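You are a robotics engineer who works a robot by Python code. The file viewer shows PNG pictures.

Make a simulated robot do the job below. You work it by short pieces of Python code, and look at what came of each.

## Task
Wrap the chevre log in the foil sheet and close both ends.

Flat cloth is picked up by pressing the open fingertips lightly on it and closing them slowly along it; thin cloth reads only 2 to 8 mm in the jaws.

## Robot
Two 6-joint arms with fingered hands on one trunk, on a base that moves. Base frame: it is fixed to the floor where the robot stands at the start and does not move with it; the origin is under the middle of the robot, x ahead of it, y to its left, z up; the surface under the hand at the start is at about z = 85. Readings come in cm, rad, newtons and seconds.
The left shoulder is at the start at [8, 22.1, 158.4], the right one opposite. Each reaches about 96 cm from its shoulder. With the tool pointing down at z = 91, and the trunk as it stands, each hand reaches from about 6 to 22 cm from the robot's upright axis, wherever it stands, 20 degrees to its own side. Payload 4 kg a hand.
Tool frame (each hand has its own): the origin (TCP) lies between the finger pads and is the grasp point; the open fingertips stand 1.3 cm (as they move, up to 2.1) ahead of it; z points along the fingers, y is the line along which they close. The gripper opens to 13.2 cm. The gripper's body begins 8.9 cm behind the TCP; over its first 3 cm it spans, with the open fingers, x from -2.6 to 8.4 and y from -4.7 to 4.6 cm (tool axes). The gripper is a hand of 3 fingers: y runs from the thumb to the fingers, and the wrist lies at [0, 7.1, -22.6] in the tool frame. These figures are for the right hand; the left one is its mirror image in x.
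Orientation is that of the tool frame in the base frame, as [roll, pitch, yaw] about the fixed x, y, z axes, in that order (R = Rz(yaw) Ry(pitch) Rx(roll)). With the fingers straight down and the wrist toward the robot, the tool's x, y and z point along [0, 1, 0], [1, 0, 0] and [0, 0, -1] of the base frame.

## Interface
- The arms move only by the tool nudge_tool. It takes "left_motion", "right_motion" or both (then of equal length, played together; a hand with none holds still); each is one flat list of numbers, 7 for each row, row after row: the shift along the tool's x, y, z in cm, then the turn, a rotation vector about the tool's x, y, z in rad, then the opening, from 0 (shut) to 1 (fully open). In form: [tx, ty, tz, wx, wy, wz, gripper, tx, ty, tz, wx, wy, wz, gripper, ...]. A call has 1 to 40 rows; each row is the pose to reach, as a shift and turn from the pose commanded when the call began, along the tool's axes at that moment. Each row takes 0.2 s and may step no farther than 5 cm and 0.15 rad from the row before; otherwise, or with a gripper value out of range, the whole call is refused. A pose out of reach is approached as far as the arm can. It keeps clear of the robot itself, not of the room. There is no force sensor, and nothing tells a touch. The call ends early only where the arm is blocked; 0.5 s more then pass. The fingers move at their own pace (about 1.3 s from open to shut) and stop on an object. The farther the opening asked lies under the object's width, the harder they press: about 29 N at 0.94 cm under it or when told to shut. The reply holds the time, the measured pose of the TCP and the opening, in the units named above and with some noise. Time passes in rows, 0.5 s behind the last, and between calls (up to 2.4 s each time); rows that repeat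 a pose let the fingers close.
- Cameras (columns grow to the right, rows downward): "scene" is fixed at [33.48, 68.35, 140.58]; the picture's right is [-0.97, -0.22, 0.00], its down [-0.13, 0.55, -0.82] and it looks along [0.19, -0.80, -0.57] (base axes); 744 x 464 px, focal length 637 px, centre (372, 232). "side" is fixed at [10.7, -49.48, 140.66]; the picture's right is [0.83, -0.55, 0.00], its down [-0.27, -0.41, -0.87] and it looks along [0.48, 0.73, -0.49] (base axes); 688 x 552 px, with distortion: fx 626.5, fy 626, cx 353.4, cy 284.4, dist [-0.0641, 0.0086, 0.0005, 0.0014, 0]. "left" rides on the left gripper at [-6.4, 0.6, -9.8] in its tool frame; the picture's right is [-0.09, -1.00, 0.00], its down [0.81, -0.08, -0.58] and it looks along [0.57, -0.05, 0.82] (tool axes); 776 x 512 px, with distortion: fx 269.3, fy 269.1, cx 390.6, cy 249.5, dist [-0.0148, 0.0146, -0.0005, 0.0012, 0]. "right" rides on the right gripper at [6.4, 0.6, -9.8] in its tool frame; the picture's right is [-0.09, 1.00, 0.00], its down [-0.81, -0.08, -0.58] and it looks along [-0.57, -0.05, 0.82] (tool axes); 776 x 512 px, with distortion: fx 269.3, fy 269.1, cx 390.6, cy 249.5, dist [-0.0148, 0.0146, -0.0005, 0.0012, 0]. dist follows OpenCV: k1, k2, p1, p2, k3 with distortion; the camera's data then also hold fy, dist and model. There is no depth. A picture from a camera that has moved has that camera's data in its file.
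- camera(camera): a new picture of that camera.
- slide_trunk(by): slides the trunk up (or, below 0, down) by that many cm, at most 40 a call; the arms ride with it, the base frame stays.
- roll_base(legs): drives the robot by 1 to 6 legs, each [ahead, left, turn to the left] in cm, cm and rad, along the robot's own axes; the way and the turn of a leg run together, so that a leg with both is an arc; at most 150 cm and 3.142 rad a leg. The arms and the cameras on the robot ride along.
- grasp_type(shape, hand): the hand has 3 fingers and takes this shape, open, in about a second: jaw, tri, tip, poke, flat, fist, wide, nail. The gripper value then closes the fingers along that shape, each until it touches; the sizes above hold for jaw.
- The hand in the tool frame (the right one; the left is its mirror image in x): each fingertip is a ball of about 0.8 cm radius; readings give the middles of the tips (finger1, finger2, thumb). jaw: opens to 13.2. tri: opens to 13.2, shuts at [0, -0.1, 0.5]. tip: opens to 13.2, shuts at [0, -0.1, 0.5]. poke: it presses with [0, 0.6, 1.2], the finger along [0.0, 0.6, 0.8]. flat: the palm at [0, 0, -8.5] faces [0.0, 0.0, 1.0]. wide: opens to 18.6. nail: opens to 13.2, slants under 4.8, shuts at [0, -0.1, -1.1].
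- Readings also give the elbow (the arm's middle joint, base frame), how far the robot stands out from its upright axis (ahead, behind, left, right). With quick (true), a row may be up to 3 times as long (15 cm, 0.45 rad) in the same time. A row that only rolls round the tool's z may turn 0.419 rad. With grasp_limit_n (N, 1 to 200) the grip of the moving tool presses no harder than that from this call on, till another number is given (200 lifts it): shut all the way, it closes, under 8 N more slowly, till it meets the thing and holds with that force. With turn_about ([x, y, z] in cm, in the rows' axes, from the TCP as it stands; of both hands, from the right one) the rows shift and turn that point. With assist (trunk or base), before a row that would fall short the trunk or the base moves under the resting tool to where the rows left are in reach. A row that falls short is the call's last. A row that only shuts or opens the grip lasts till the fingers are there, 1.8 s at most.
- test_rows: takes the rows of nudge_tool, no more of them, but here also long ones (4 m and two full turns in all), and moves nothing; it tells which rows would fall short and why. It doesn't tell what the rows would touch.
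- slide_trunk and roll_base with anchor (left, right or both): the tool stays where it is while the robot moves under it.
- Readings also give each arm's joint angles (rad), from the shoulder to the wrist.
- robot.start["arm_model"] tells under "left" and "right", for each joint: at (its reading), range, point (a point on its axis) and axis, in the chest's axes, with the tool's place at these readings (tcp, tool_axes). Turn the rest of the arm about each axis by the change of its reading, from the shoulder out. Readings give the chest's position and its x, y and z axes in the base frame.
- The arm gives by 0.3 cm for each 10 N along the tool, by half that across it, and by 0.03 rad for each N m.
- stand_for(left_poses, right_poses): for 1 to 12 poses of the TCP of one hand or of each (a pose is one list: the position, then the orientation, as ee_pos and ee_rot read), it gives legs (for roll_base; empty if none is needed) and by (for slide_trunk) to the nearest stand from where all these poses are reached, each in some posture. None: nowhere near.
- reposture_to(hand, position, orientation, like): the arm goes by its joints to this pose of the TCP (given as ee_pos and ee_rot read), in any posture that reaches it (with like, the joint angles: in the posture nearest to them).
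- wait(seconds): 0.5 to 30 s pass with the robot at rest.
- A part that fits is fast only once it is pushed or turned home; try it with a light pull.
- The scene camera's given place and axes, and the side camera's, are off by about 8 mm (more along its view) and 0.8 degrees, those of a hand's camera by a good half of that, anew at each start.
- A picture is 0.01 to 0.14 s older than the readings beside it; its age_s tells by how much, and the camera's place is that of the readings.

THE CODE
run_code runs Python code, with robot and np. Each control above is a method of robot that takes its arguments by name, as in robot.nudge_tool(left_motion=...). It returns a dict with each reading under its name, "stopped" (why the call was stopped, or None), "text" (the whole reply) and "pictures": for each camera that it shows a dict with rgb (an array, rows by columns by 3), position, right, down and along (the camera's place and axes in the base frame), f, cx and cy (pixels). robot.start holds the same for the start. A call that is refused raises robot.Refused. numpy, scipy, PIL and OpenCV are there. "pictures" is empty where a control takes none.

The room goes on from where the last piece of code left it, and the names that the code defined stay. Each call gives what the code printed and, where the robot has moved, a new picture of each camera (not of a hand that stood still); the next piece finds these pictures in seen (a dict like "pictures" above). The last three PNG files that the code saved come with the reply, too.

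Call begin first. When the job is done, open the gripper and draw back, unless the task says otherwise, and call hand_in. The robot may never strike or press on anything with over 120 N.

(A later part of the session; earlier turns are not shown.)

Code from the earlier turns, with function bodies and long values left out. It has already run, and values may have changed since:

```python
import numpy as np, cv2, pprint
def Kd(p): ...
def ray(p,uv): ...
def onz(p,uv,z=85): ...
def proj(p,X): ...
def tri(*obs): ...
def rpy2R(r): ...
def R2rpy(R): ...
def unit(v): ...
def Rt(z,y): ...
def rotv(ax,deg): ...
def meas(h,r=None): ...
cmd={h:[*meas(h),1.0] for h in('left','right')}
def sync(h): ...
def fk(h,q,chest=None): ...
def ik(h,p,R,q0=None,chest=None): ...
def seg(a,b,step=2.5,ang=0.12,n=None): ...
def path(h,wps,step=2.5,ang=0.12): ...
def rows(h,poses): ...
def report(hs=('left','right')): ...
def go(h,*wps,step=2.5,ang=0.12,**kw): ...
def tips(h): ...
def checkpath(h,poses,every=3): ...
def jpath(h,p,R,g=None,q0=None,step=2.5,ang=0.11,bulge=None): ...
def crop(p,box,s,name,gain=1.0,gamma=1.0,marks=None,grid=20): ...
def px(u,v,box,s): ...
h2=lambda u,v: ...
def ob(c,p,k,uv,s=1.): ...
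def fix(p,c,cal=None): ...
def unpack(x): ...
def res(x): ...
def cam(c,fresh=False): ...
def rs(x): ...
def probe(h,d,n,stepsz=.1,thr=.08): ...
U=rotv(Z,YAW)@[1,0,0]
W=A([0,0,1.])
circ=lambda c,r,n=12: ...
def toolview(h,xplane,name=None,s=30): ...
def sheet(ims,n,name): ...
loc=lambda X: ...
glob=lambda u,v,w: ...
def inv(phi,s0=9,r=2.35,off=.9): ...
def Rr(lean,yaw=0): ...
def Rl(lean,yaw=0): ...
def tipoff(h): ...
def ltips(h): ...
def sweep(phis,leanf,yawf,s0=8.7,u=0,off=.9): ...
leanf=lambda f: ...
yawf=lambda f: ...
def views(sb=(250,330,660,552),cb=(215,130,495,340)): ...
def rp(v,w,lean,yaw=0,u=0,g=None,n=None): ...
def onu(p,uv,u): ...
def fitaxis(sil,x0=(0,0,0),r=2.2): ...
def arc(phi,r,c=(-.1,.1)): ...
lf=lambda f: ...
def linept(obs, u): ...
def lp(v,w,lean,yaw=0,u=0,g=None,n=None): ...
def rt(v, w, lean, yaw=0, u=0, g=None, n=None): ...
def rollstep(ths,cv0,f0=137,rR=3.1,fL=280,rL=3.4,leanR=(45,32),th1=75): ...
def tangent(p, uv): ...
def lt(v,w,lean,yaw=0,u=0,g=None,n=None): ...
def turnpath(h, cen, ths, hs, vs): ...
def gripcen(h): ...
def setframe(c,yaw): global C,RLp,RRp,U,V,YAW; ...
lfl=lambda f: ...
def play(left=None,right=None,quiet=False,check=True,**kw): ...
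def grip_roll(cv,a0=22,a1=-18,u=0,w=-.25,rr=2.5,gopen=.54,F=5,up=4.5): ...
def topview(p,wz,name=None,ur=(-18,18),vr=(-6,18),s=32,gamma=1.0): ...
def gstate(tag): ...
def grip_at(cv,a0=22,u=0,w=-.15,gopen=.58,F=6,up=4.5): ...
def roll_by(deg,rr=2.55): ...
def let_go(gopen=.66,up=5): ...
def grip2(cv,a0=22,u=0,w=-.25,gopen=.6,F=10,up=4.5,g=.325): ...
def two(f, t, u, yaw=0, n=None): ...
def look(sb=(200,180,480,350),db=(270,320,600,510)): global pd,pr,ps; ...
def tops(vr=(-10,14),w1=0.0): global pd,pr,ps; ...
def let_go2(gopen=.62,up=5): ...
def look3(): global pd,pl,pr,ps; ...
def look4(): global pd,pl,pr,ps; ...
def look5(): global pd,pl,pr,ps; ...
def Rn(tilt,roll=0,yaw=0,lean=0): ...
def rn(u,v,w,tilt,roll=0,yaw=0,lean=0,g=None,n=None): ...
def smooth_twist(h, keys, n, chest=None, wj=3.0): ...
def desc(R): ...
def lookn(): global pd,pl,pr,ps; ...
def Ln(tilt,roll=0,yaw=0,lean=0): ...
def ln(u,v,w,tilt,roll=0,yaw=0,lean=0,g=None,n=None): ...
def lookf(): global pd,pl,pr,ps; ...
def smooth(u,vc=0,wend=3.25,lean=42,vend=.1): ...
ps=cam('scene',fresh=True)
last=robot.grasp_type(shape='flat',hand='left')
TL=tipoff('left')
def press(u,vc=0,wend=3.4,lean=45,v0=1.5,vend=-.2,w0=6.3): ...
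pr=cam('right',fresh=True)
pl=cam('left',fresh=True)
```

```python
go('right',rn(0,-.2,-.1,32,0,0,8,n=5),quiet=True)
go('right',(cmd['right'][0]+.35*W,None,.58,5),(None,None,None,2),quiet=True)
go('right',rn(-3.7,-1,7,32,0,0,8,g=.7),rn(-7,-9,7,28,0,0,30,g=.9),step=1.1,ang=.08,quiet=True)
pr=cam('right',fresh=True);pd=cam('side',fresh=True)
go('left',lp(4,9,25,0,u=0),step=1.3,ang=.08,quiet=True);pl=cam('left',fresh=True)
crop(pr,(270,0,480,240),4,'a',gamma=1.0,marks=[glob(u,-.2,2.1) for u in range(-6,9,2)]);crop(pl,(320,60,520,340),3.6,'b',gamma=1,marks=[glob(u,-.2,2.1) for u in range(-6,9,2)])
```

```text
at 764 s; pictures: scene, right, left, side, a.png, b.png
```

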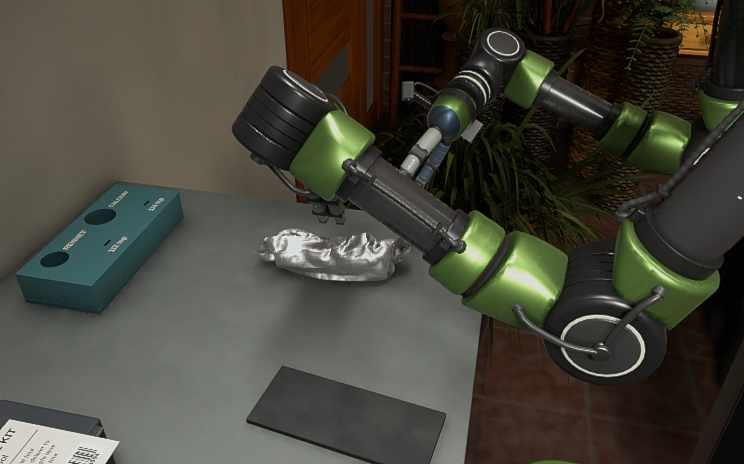

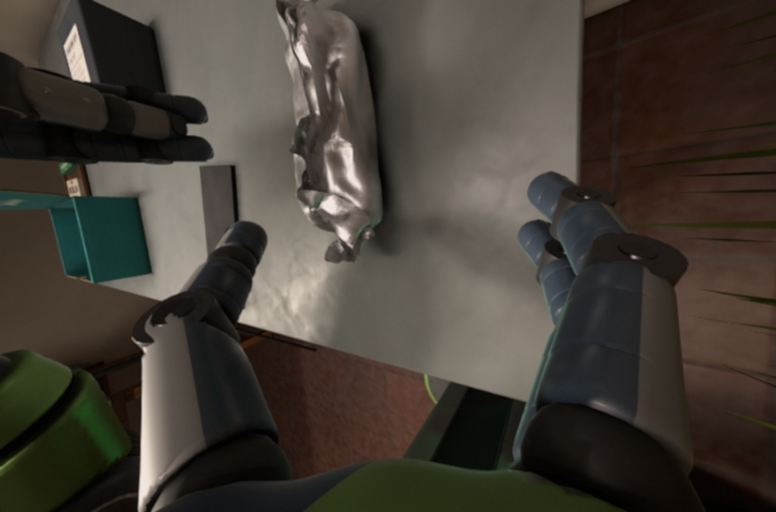

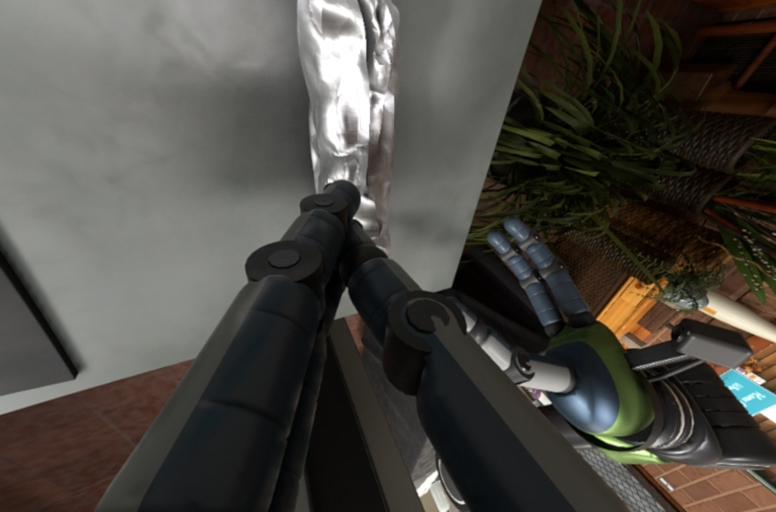

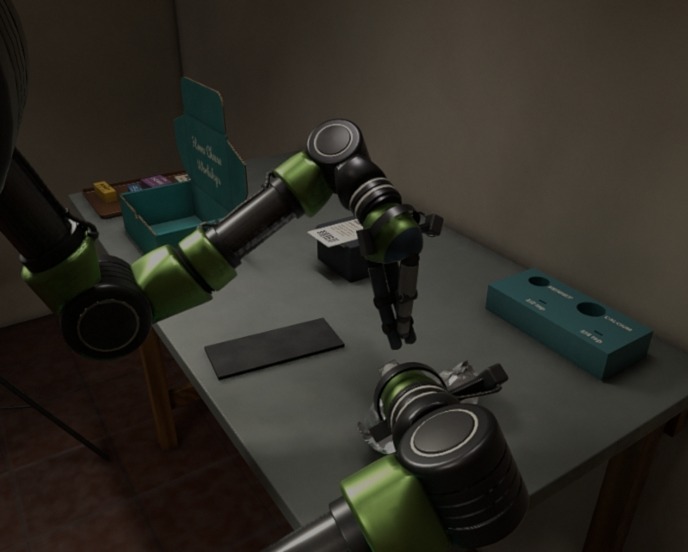

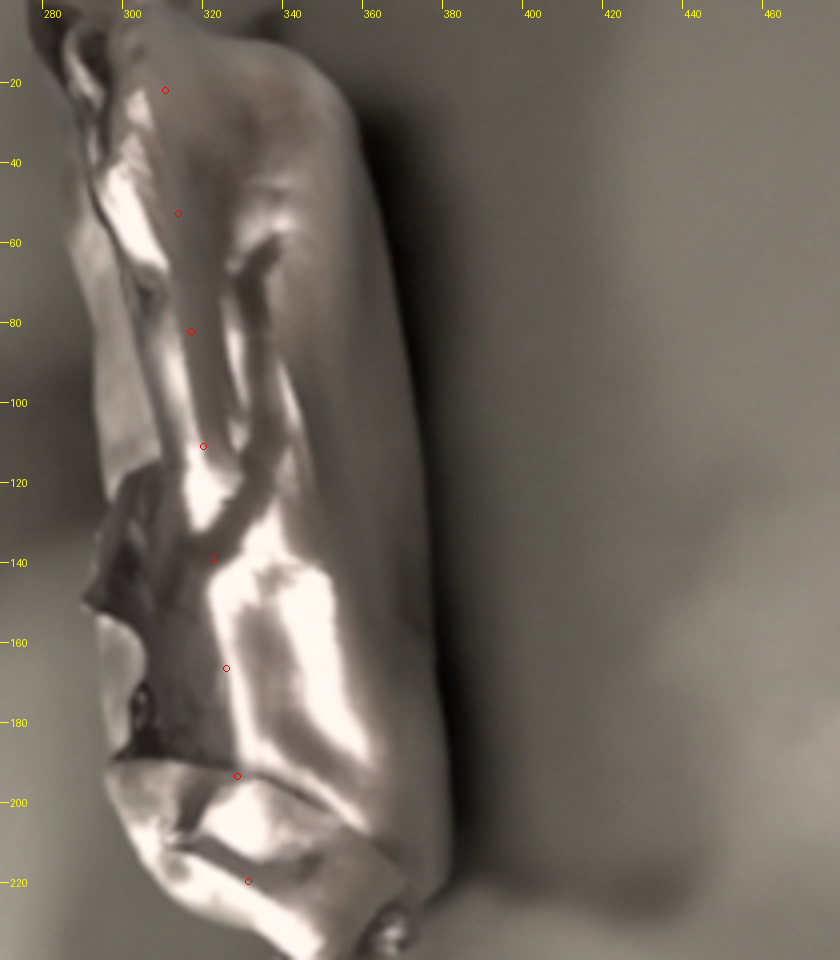

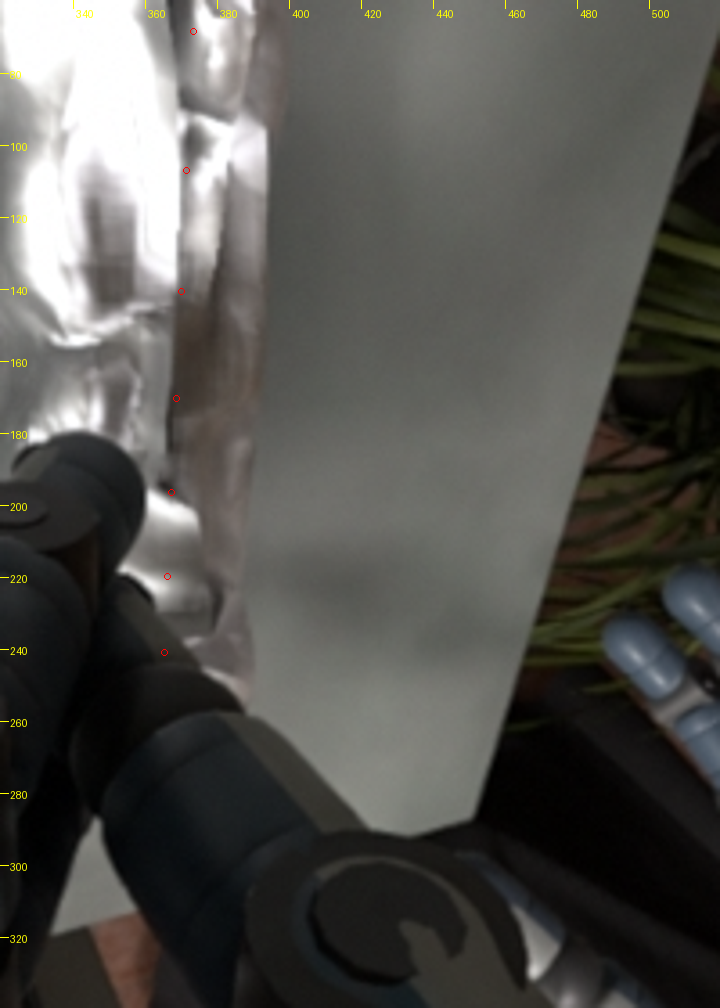

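```python
last=robot.grasp_type(shape='flat',hand='right');cmd['right'][2]=1;TR=tipoff('right')
go('right',rp(-7,3,42,-8,u=-1.5),rp(-5,-.5,42,-8,u=-1.5),step=1.3,ang=.08,quiet=True)
go('right',rp(-3.7,-.5,42,-8,u=-1.5),step=.35,quiet=True);print(ltips('right')[:2].ravel())
def wipe(u,vc=-.35,lean=48,r=3.5):
    pts=[(vc+4.6,3.4),(vc+2.6,2.9),(vc+1.5,3.1),(vc+.3,r-.15)]
    go('left',lp(vc+5,6,lean,0,u=u),lp(*pts[0],lean,0,u=u),step=1.1,ang=.08,quiet=True)
    go('left',*[lp(*p,lean,0,u=u) for p in pts[1:]],(None,None,None,2),step=.3,quiet=True)
    print(u,ltips('left')[:2].ravel())
    go('left',lp(vc+.8,6.3,lean,0,u=u),step=.9,quiet=True)
wipe(-3.9);wipe(-.8)
go('left',lp(8,9,40,0,u=0),step=1.3,quiet=True)
go('right',rp(-6,1,42,-8,u=-1.5),rp(-9,4,45,-8,u=-1.5),step=1,quiet=True)
pr=cam('right',fresh=True);pl=cam('left',fresh=True);ps=cam('scene',fresh=True)
crop(pr,(260,0,460,380),2.6,'a',gamma=1.0);crop(pl,(320,0,520,300),3.2,'b',gamma=1)
```

```text
[ 0.1  -3.71 -0.76 -2.29 -3.26 -0.77]
-3.9 [-2.75 -0.05  3.39 -5.1  -0.08  3.46]
-0.8 [ 0.38 -0.1   3.19 -1.97 -0.13  3.26]
at 787 s; pictures: scene, right, left, side, a.png, b.png
```

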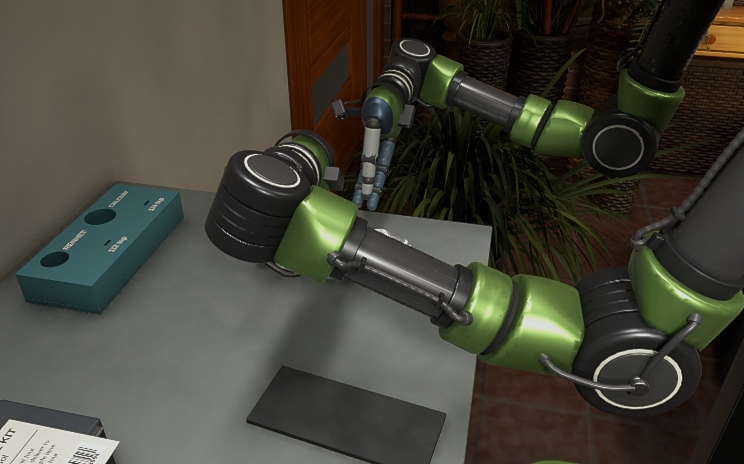

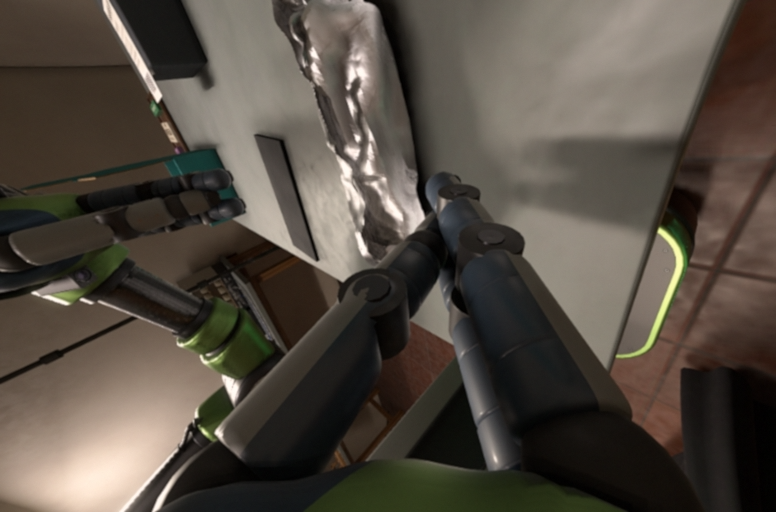

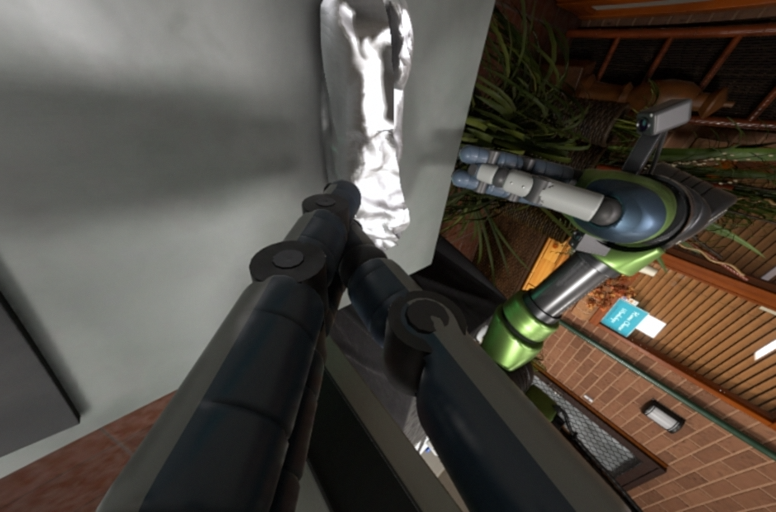

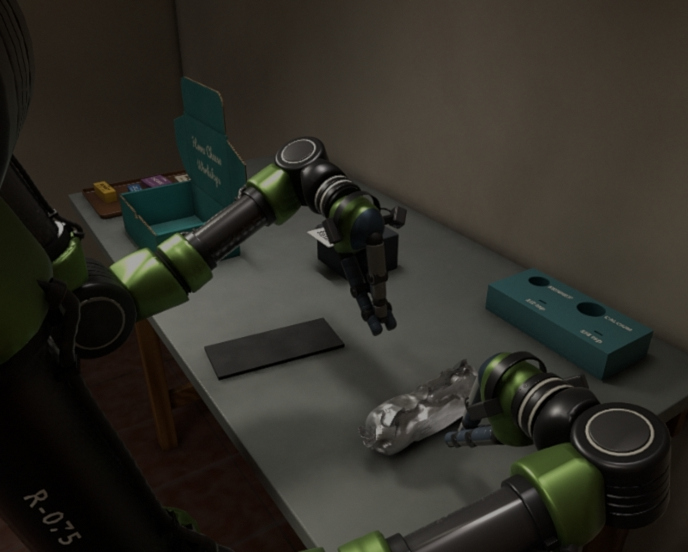

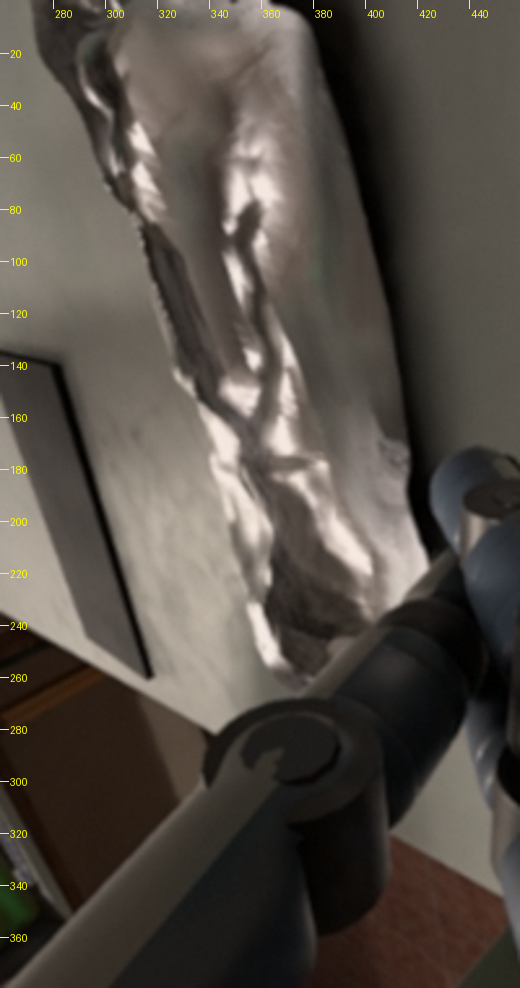

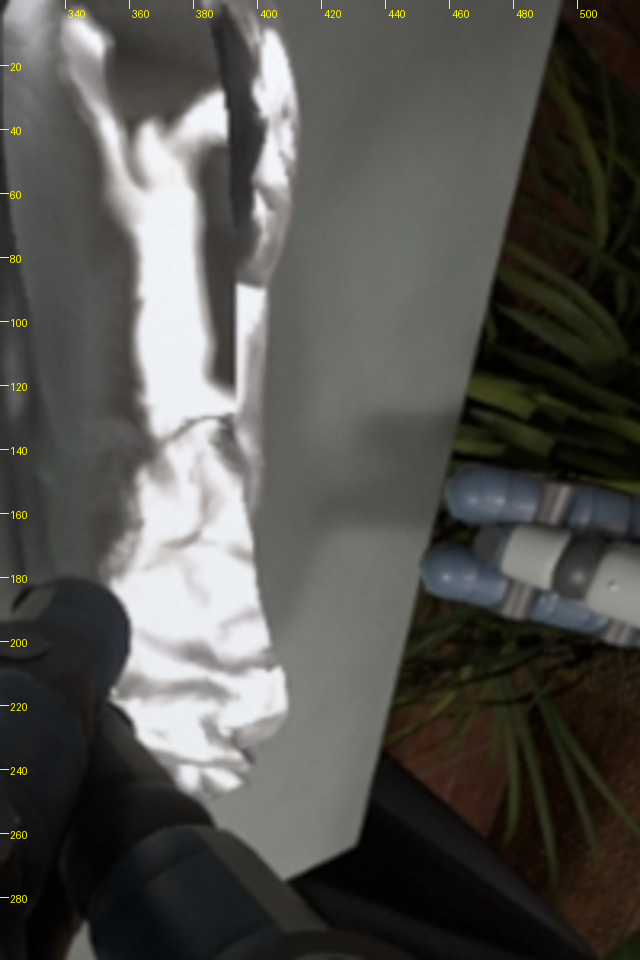

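```python
go('right',rp(-11,8,38,-5,u=2),step=1.3,quiet=True)
go('left',lp(12,10,38,0,u=3),step=1.3,quiet=True)
last=robot.grasp_type(shape='jaw',hand='right');cmd['right'][2]=1
last=robot.grasp_type(shape='jaw',hand='left');cmd['left'][2]=1
Pr=path('right',[rn(11.5,-8.5,5.2,0,0,0,38,g=1)],1.3,.08);Pl=path('left',[ln(11.5,10,5.5,0,0,0,38,g=1)],1.3,.08)
checkpath('right',Pr,20);checkpath('left',Pl,20)
play(left=Pl,right=Pr,quiet=True)
pr=cam('right',fresh=True);pl=cam('left',fresh=True)
def around(p,name,half=(95,130),s=4,gamma=.9,c=(3,0,0)):
    x,y=proj(p,glob(*c))[0];x=int(x);y=int(y);crop(p,(x-half[0],max(0,y-half[1]),x+half[0],y+half[1]),s,name,gamma=gamma)
around(pr,'a');around(pl,'b');print(loc(pr['position']),loc(pl['position']))
```

```text
0 [ 55.9  -12.69  97.49] [ 0.21  0.29  0.    1.64  1.42 -1.77  1.9 ] 0.0
8 [ 64.27 -11.51  92.95] [ 0.16  0.55  0.    1.11  1.37 -1.74  1.62] 0.0
0 [56.72  8.24 99.36] [ 0.11  0.34  0.    1.62  1.42 -1.75  1.94] 0.0
8 [64.27  7.55 93.25] [ 0.09  0.53  0.    1.14  1.37 -1.68  1.66] 0.0
[ 18.07 -15.12  13.03] [18.03 16.25 12.7 ]
at 794 s; pictures: scene, right, left, side, a.png, b.png
```

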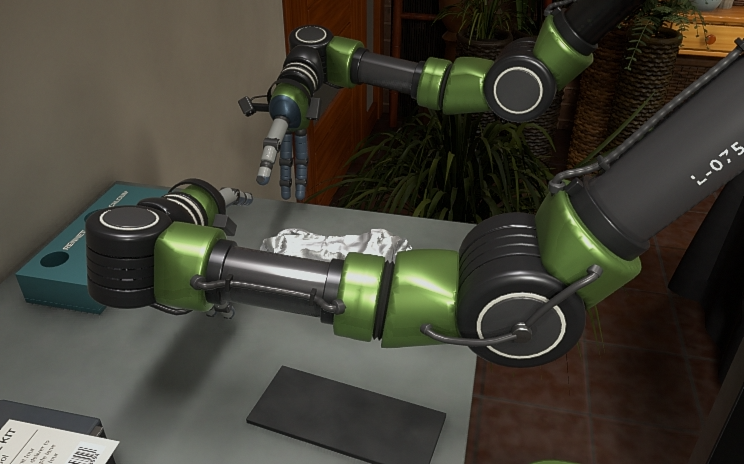

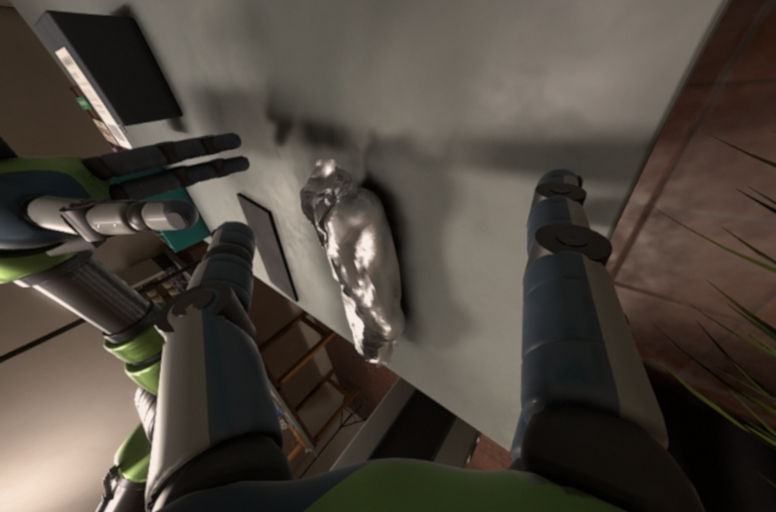

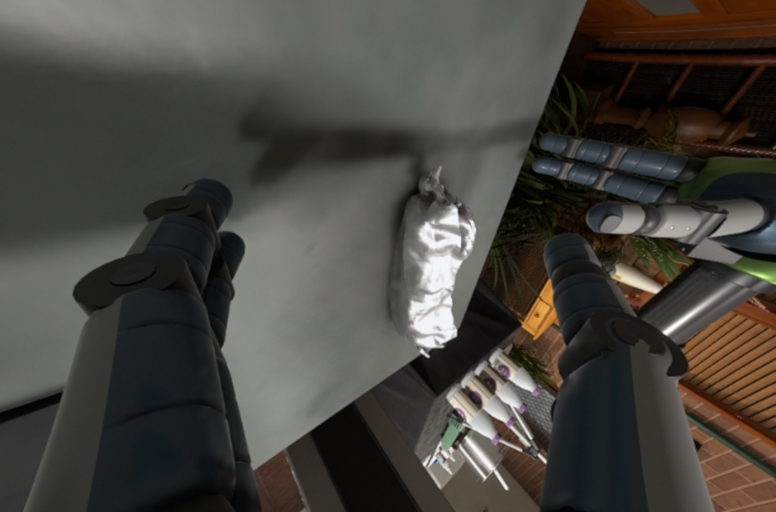

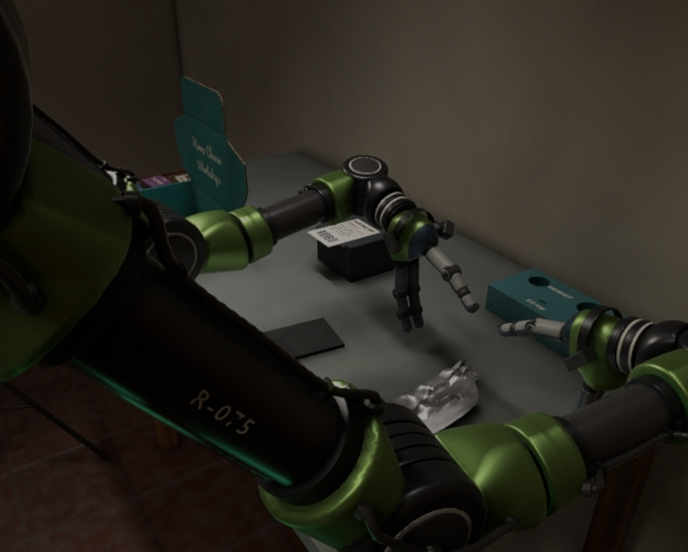

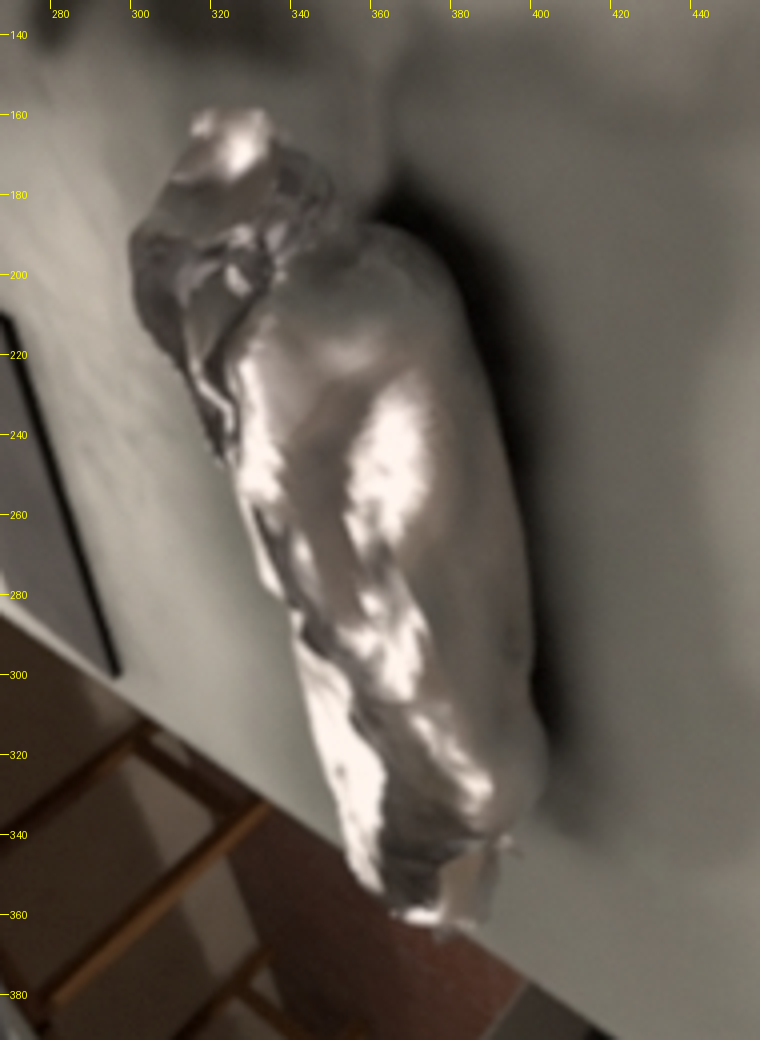

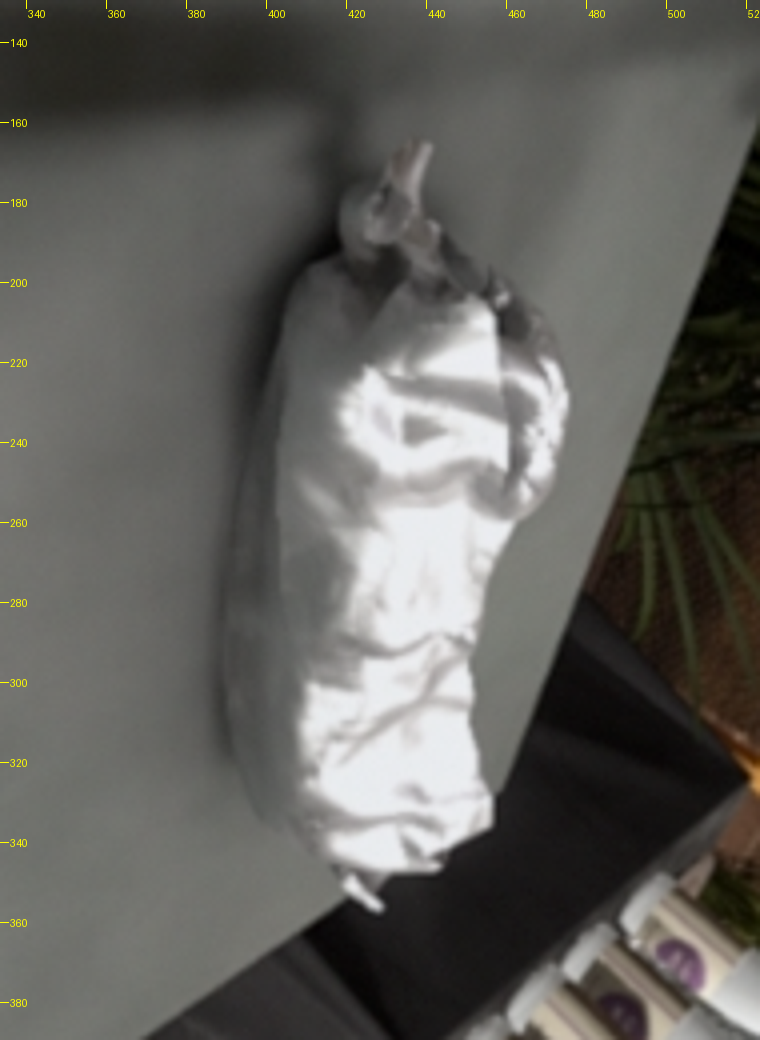

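```python
try:
    r=play(left=path('left',[ln(8,20,16,0,0,0,25,g=1)],2,.1), right=path('right',[rn(8,-17,16,0,0,0,25,g=1)],2,.1))
    print(r['text'][:1500] if isinstance(r,dict) else r)
except Exception as e:
    import traceback; traceback.print_exc()
```

```text
left pos [ 60.76  17.61 103.85] err [-0.01  0.15  0.04] rot err [0.001, 0.002, 0.004] gap 13.13 q [0.215, 0.538, 0.0, 1.58, 1.281, -1.962, 2.011]
right pos [ 60.98 -19.72 103.85] err [0.21 0.2  0.04] rot err [-0.005, -0.002, -0.002] gap 13.21 q [0.251, 0.553, 0.0, 1.55, 1.29, -1.991, 1.983]
t: 796.4
left_ee_pos: [60.76, 17.61, 103.85]
left_ee_rot: [-2.706, -0.002, -3.138]
left_finger_gap: 13.13
left_shape: jaw
left_fingertips: [[-1.2, 7.36, 0.44], [1.24, 7.48, 0.53], [-0.05, -7.51, 0.42]]
left_joint angles: [0.215, 0.538, 0.0, 1.58, 1.281, -1.962, 2.011]
left_elbow: [30.03, 26.95, 107.1]
right_ee_pos: [60.98, -19.72, 103.85]
right_ee_rot: [-2.71, -0.002, -0.002]
right_finger_gap: 13.21
right_shape: jaw
right_fingertips: [[1.2, 7.19, 0.84], [-1.23, 7.42, 0.58], [-0.02, -7.48, 0.48]]
right_joint angles: [0.251, 0.553, 0.0, 1.55, 1.29, -1.991, 1.983]
right_elbow: [30.39, -27.57, 107.43]
left joints allow a turn about the tool's z of: [0.0, -1.047]
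right joints allow a turn about the tool's z of: [1.222, 0.0]
trunk travel left (down, up): [-62.7, 21.3]
robot x, y, heading: [0.23, -0.37, -0.001]
stands out: [69.9, 29.0, 39.2, 41.3]
chest position: [0.42, 0.02, 137.38]
chest axes: [[1.0, 0.0, -0.0031], [0.0, 1.0, 0.0001], [0.0031, -0.0001, 1.0]]
at 796 s; pictures: scene, right, left, side
```

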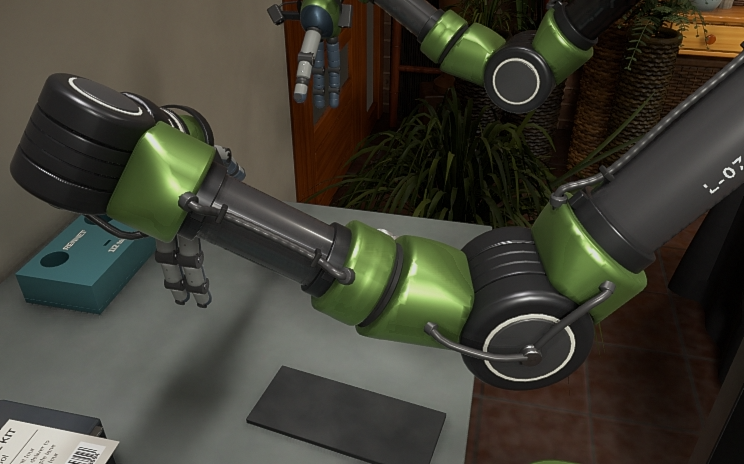

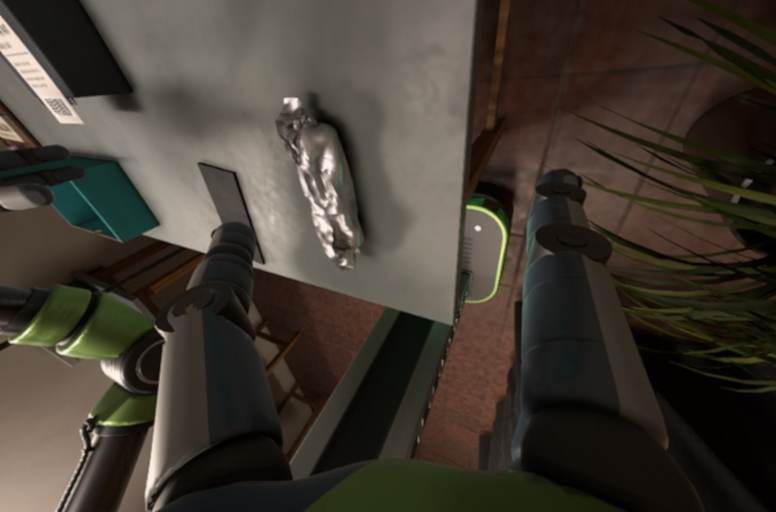

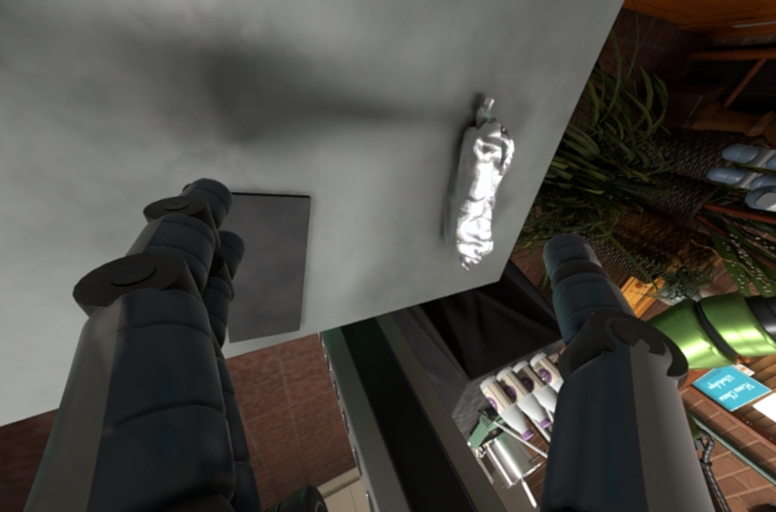

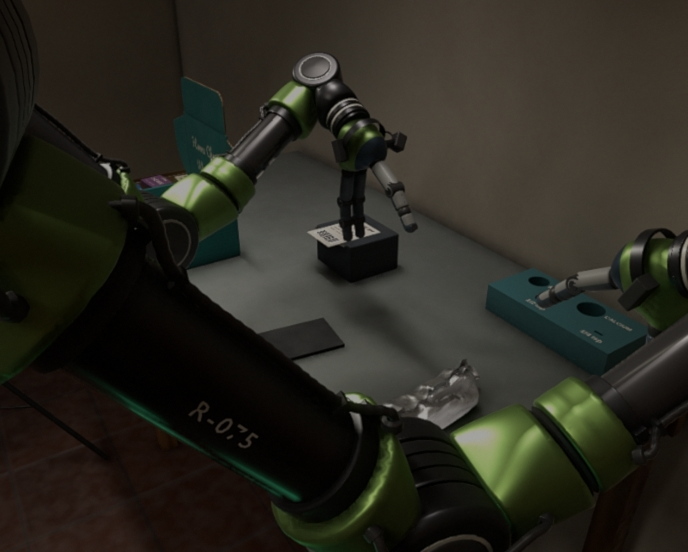

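```python
r=robot.slide_trunk(by=18)
print(r['stopped'], r['left_ee_pos'], r['right_ee_pos'])
r=robot.wait(seconds=8)
from PIL import Image
ps={}
for n in ['scene','side','left','right']:
    ps[n]=robot.camera(camera=n)['pictures'][n]
def pj(p,X):
    d=np.array(X)-np.array(p['position'])
    z=d@np.array(p['along'])
    return p['cx']+p['f']*(d@np.array(p['right']))/z, p['cy']+p['f']*(d@np.array(p['down']))/z
for n in ['scene','side']:
    p=ps[n]; u,v=pj(p,[53.5,-3,87.4]); print(n,u,v)
    im=Image.fromarray(np.asarray(p['rgb']).astype('uint8')).crop((int(u-125),int(v-80),int(u+125),int(v+80))).resize((1000,640),Image.LANCZOS)
    im.save(f'final_{n}.png')
```

```text
None [60.87, 17.49, 121.78] [61.09, -19.74, 121.67]
scene 347.79304253672126 243.78090446561748
side 431.2670727869272 407.85312042421344
at 807 s; pictures: scene, right, left, side, final_scene.png, final_side.png
```

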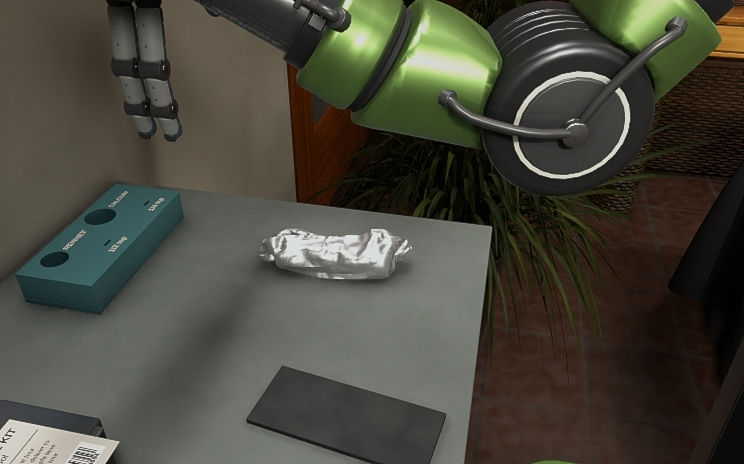

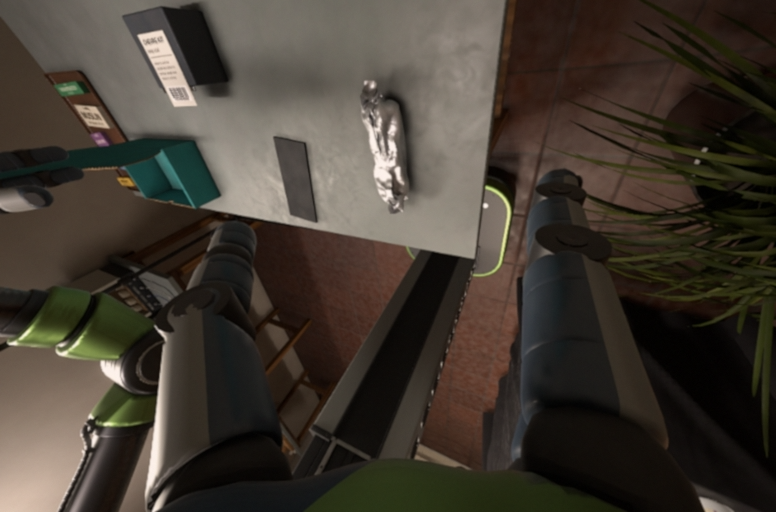

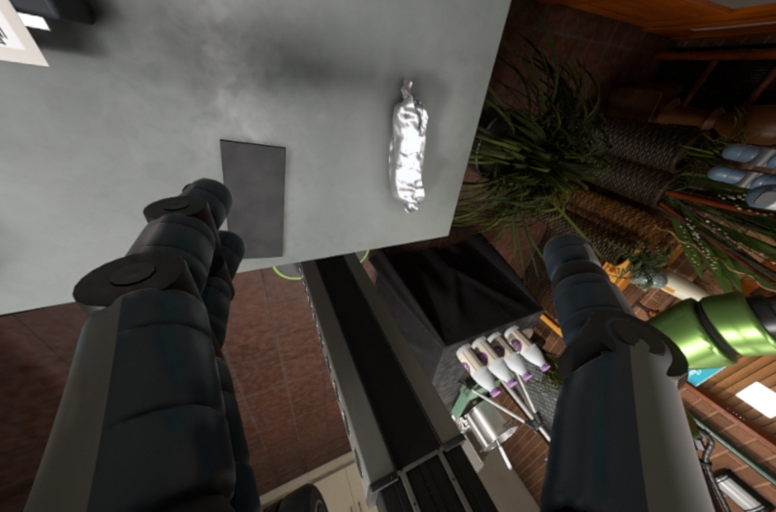

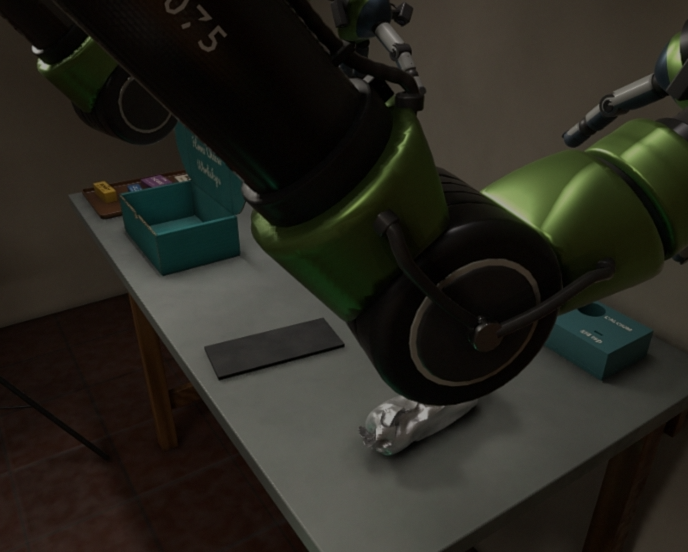

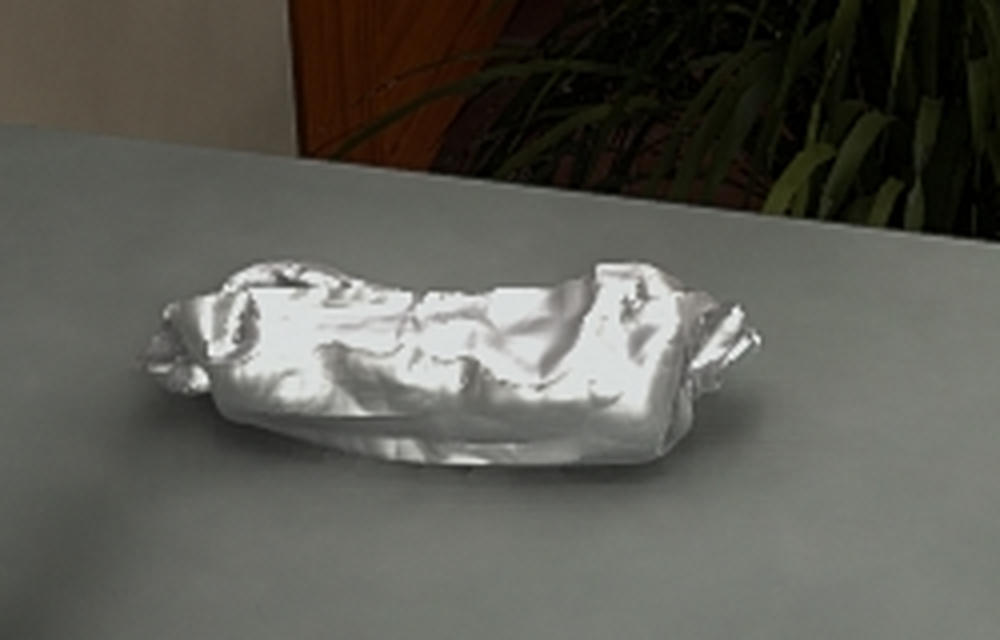

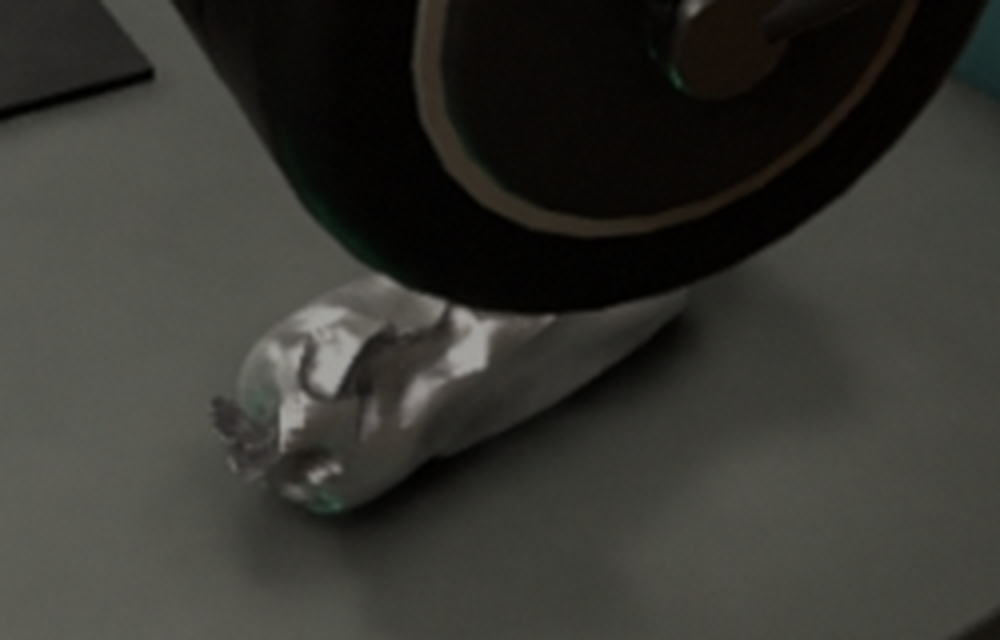

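Request:
hand_in()

```text
Handed in.
```

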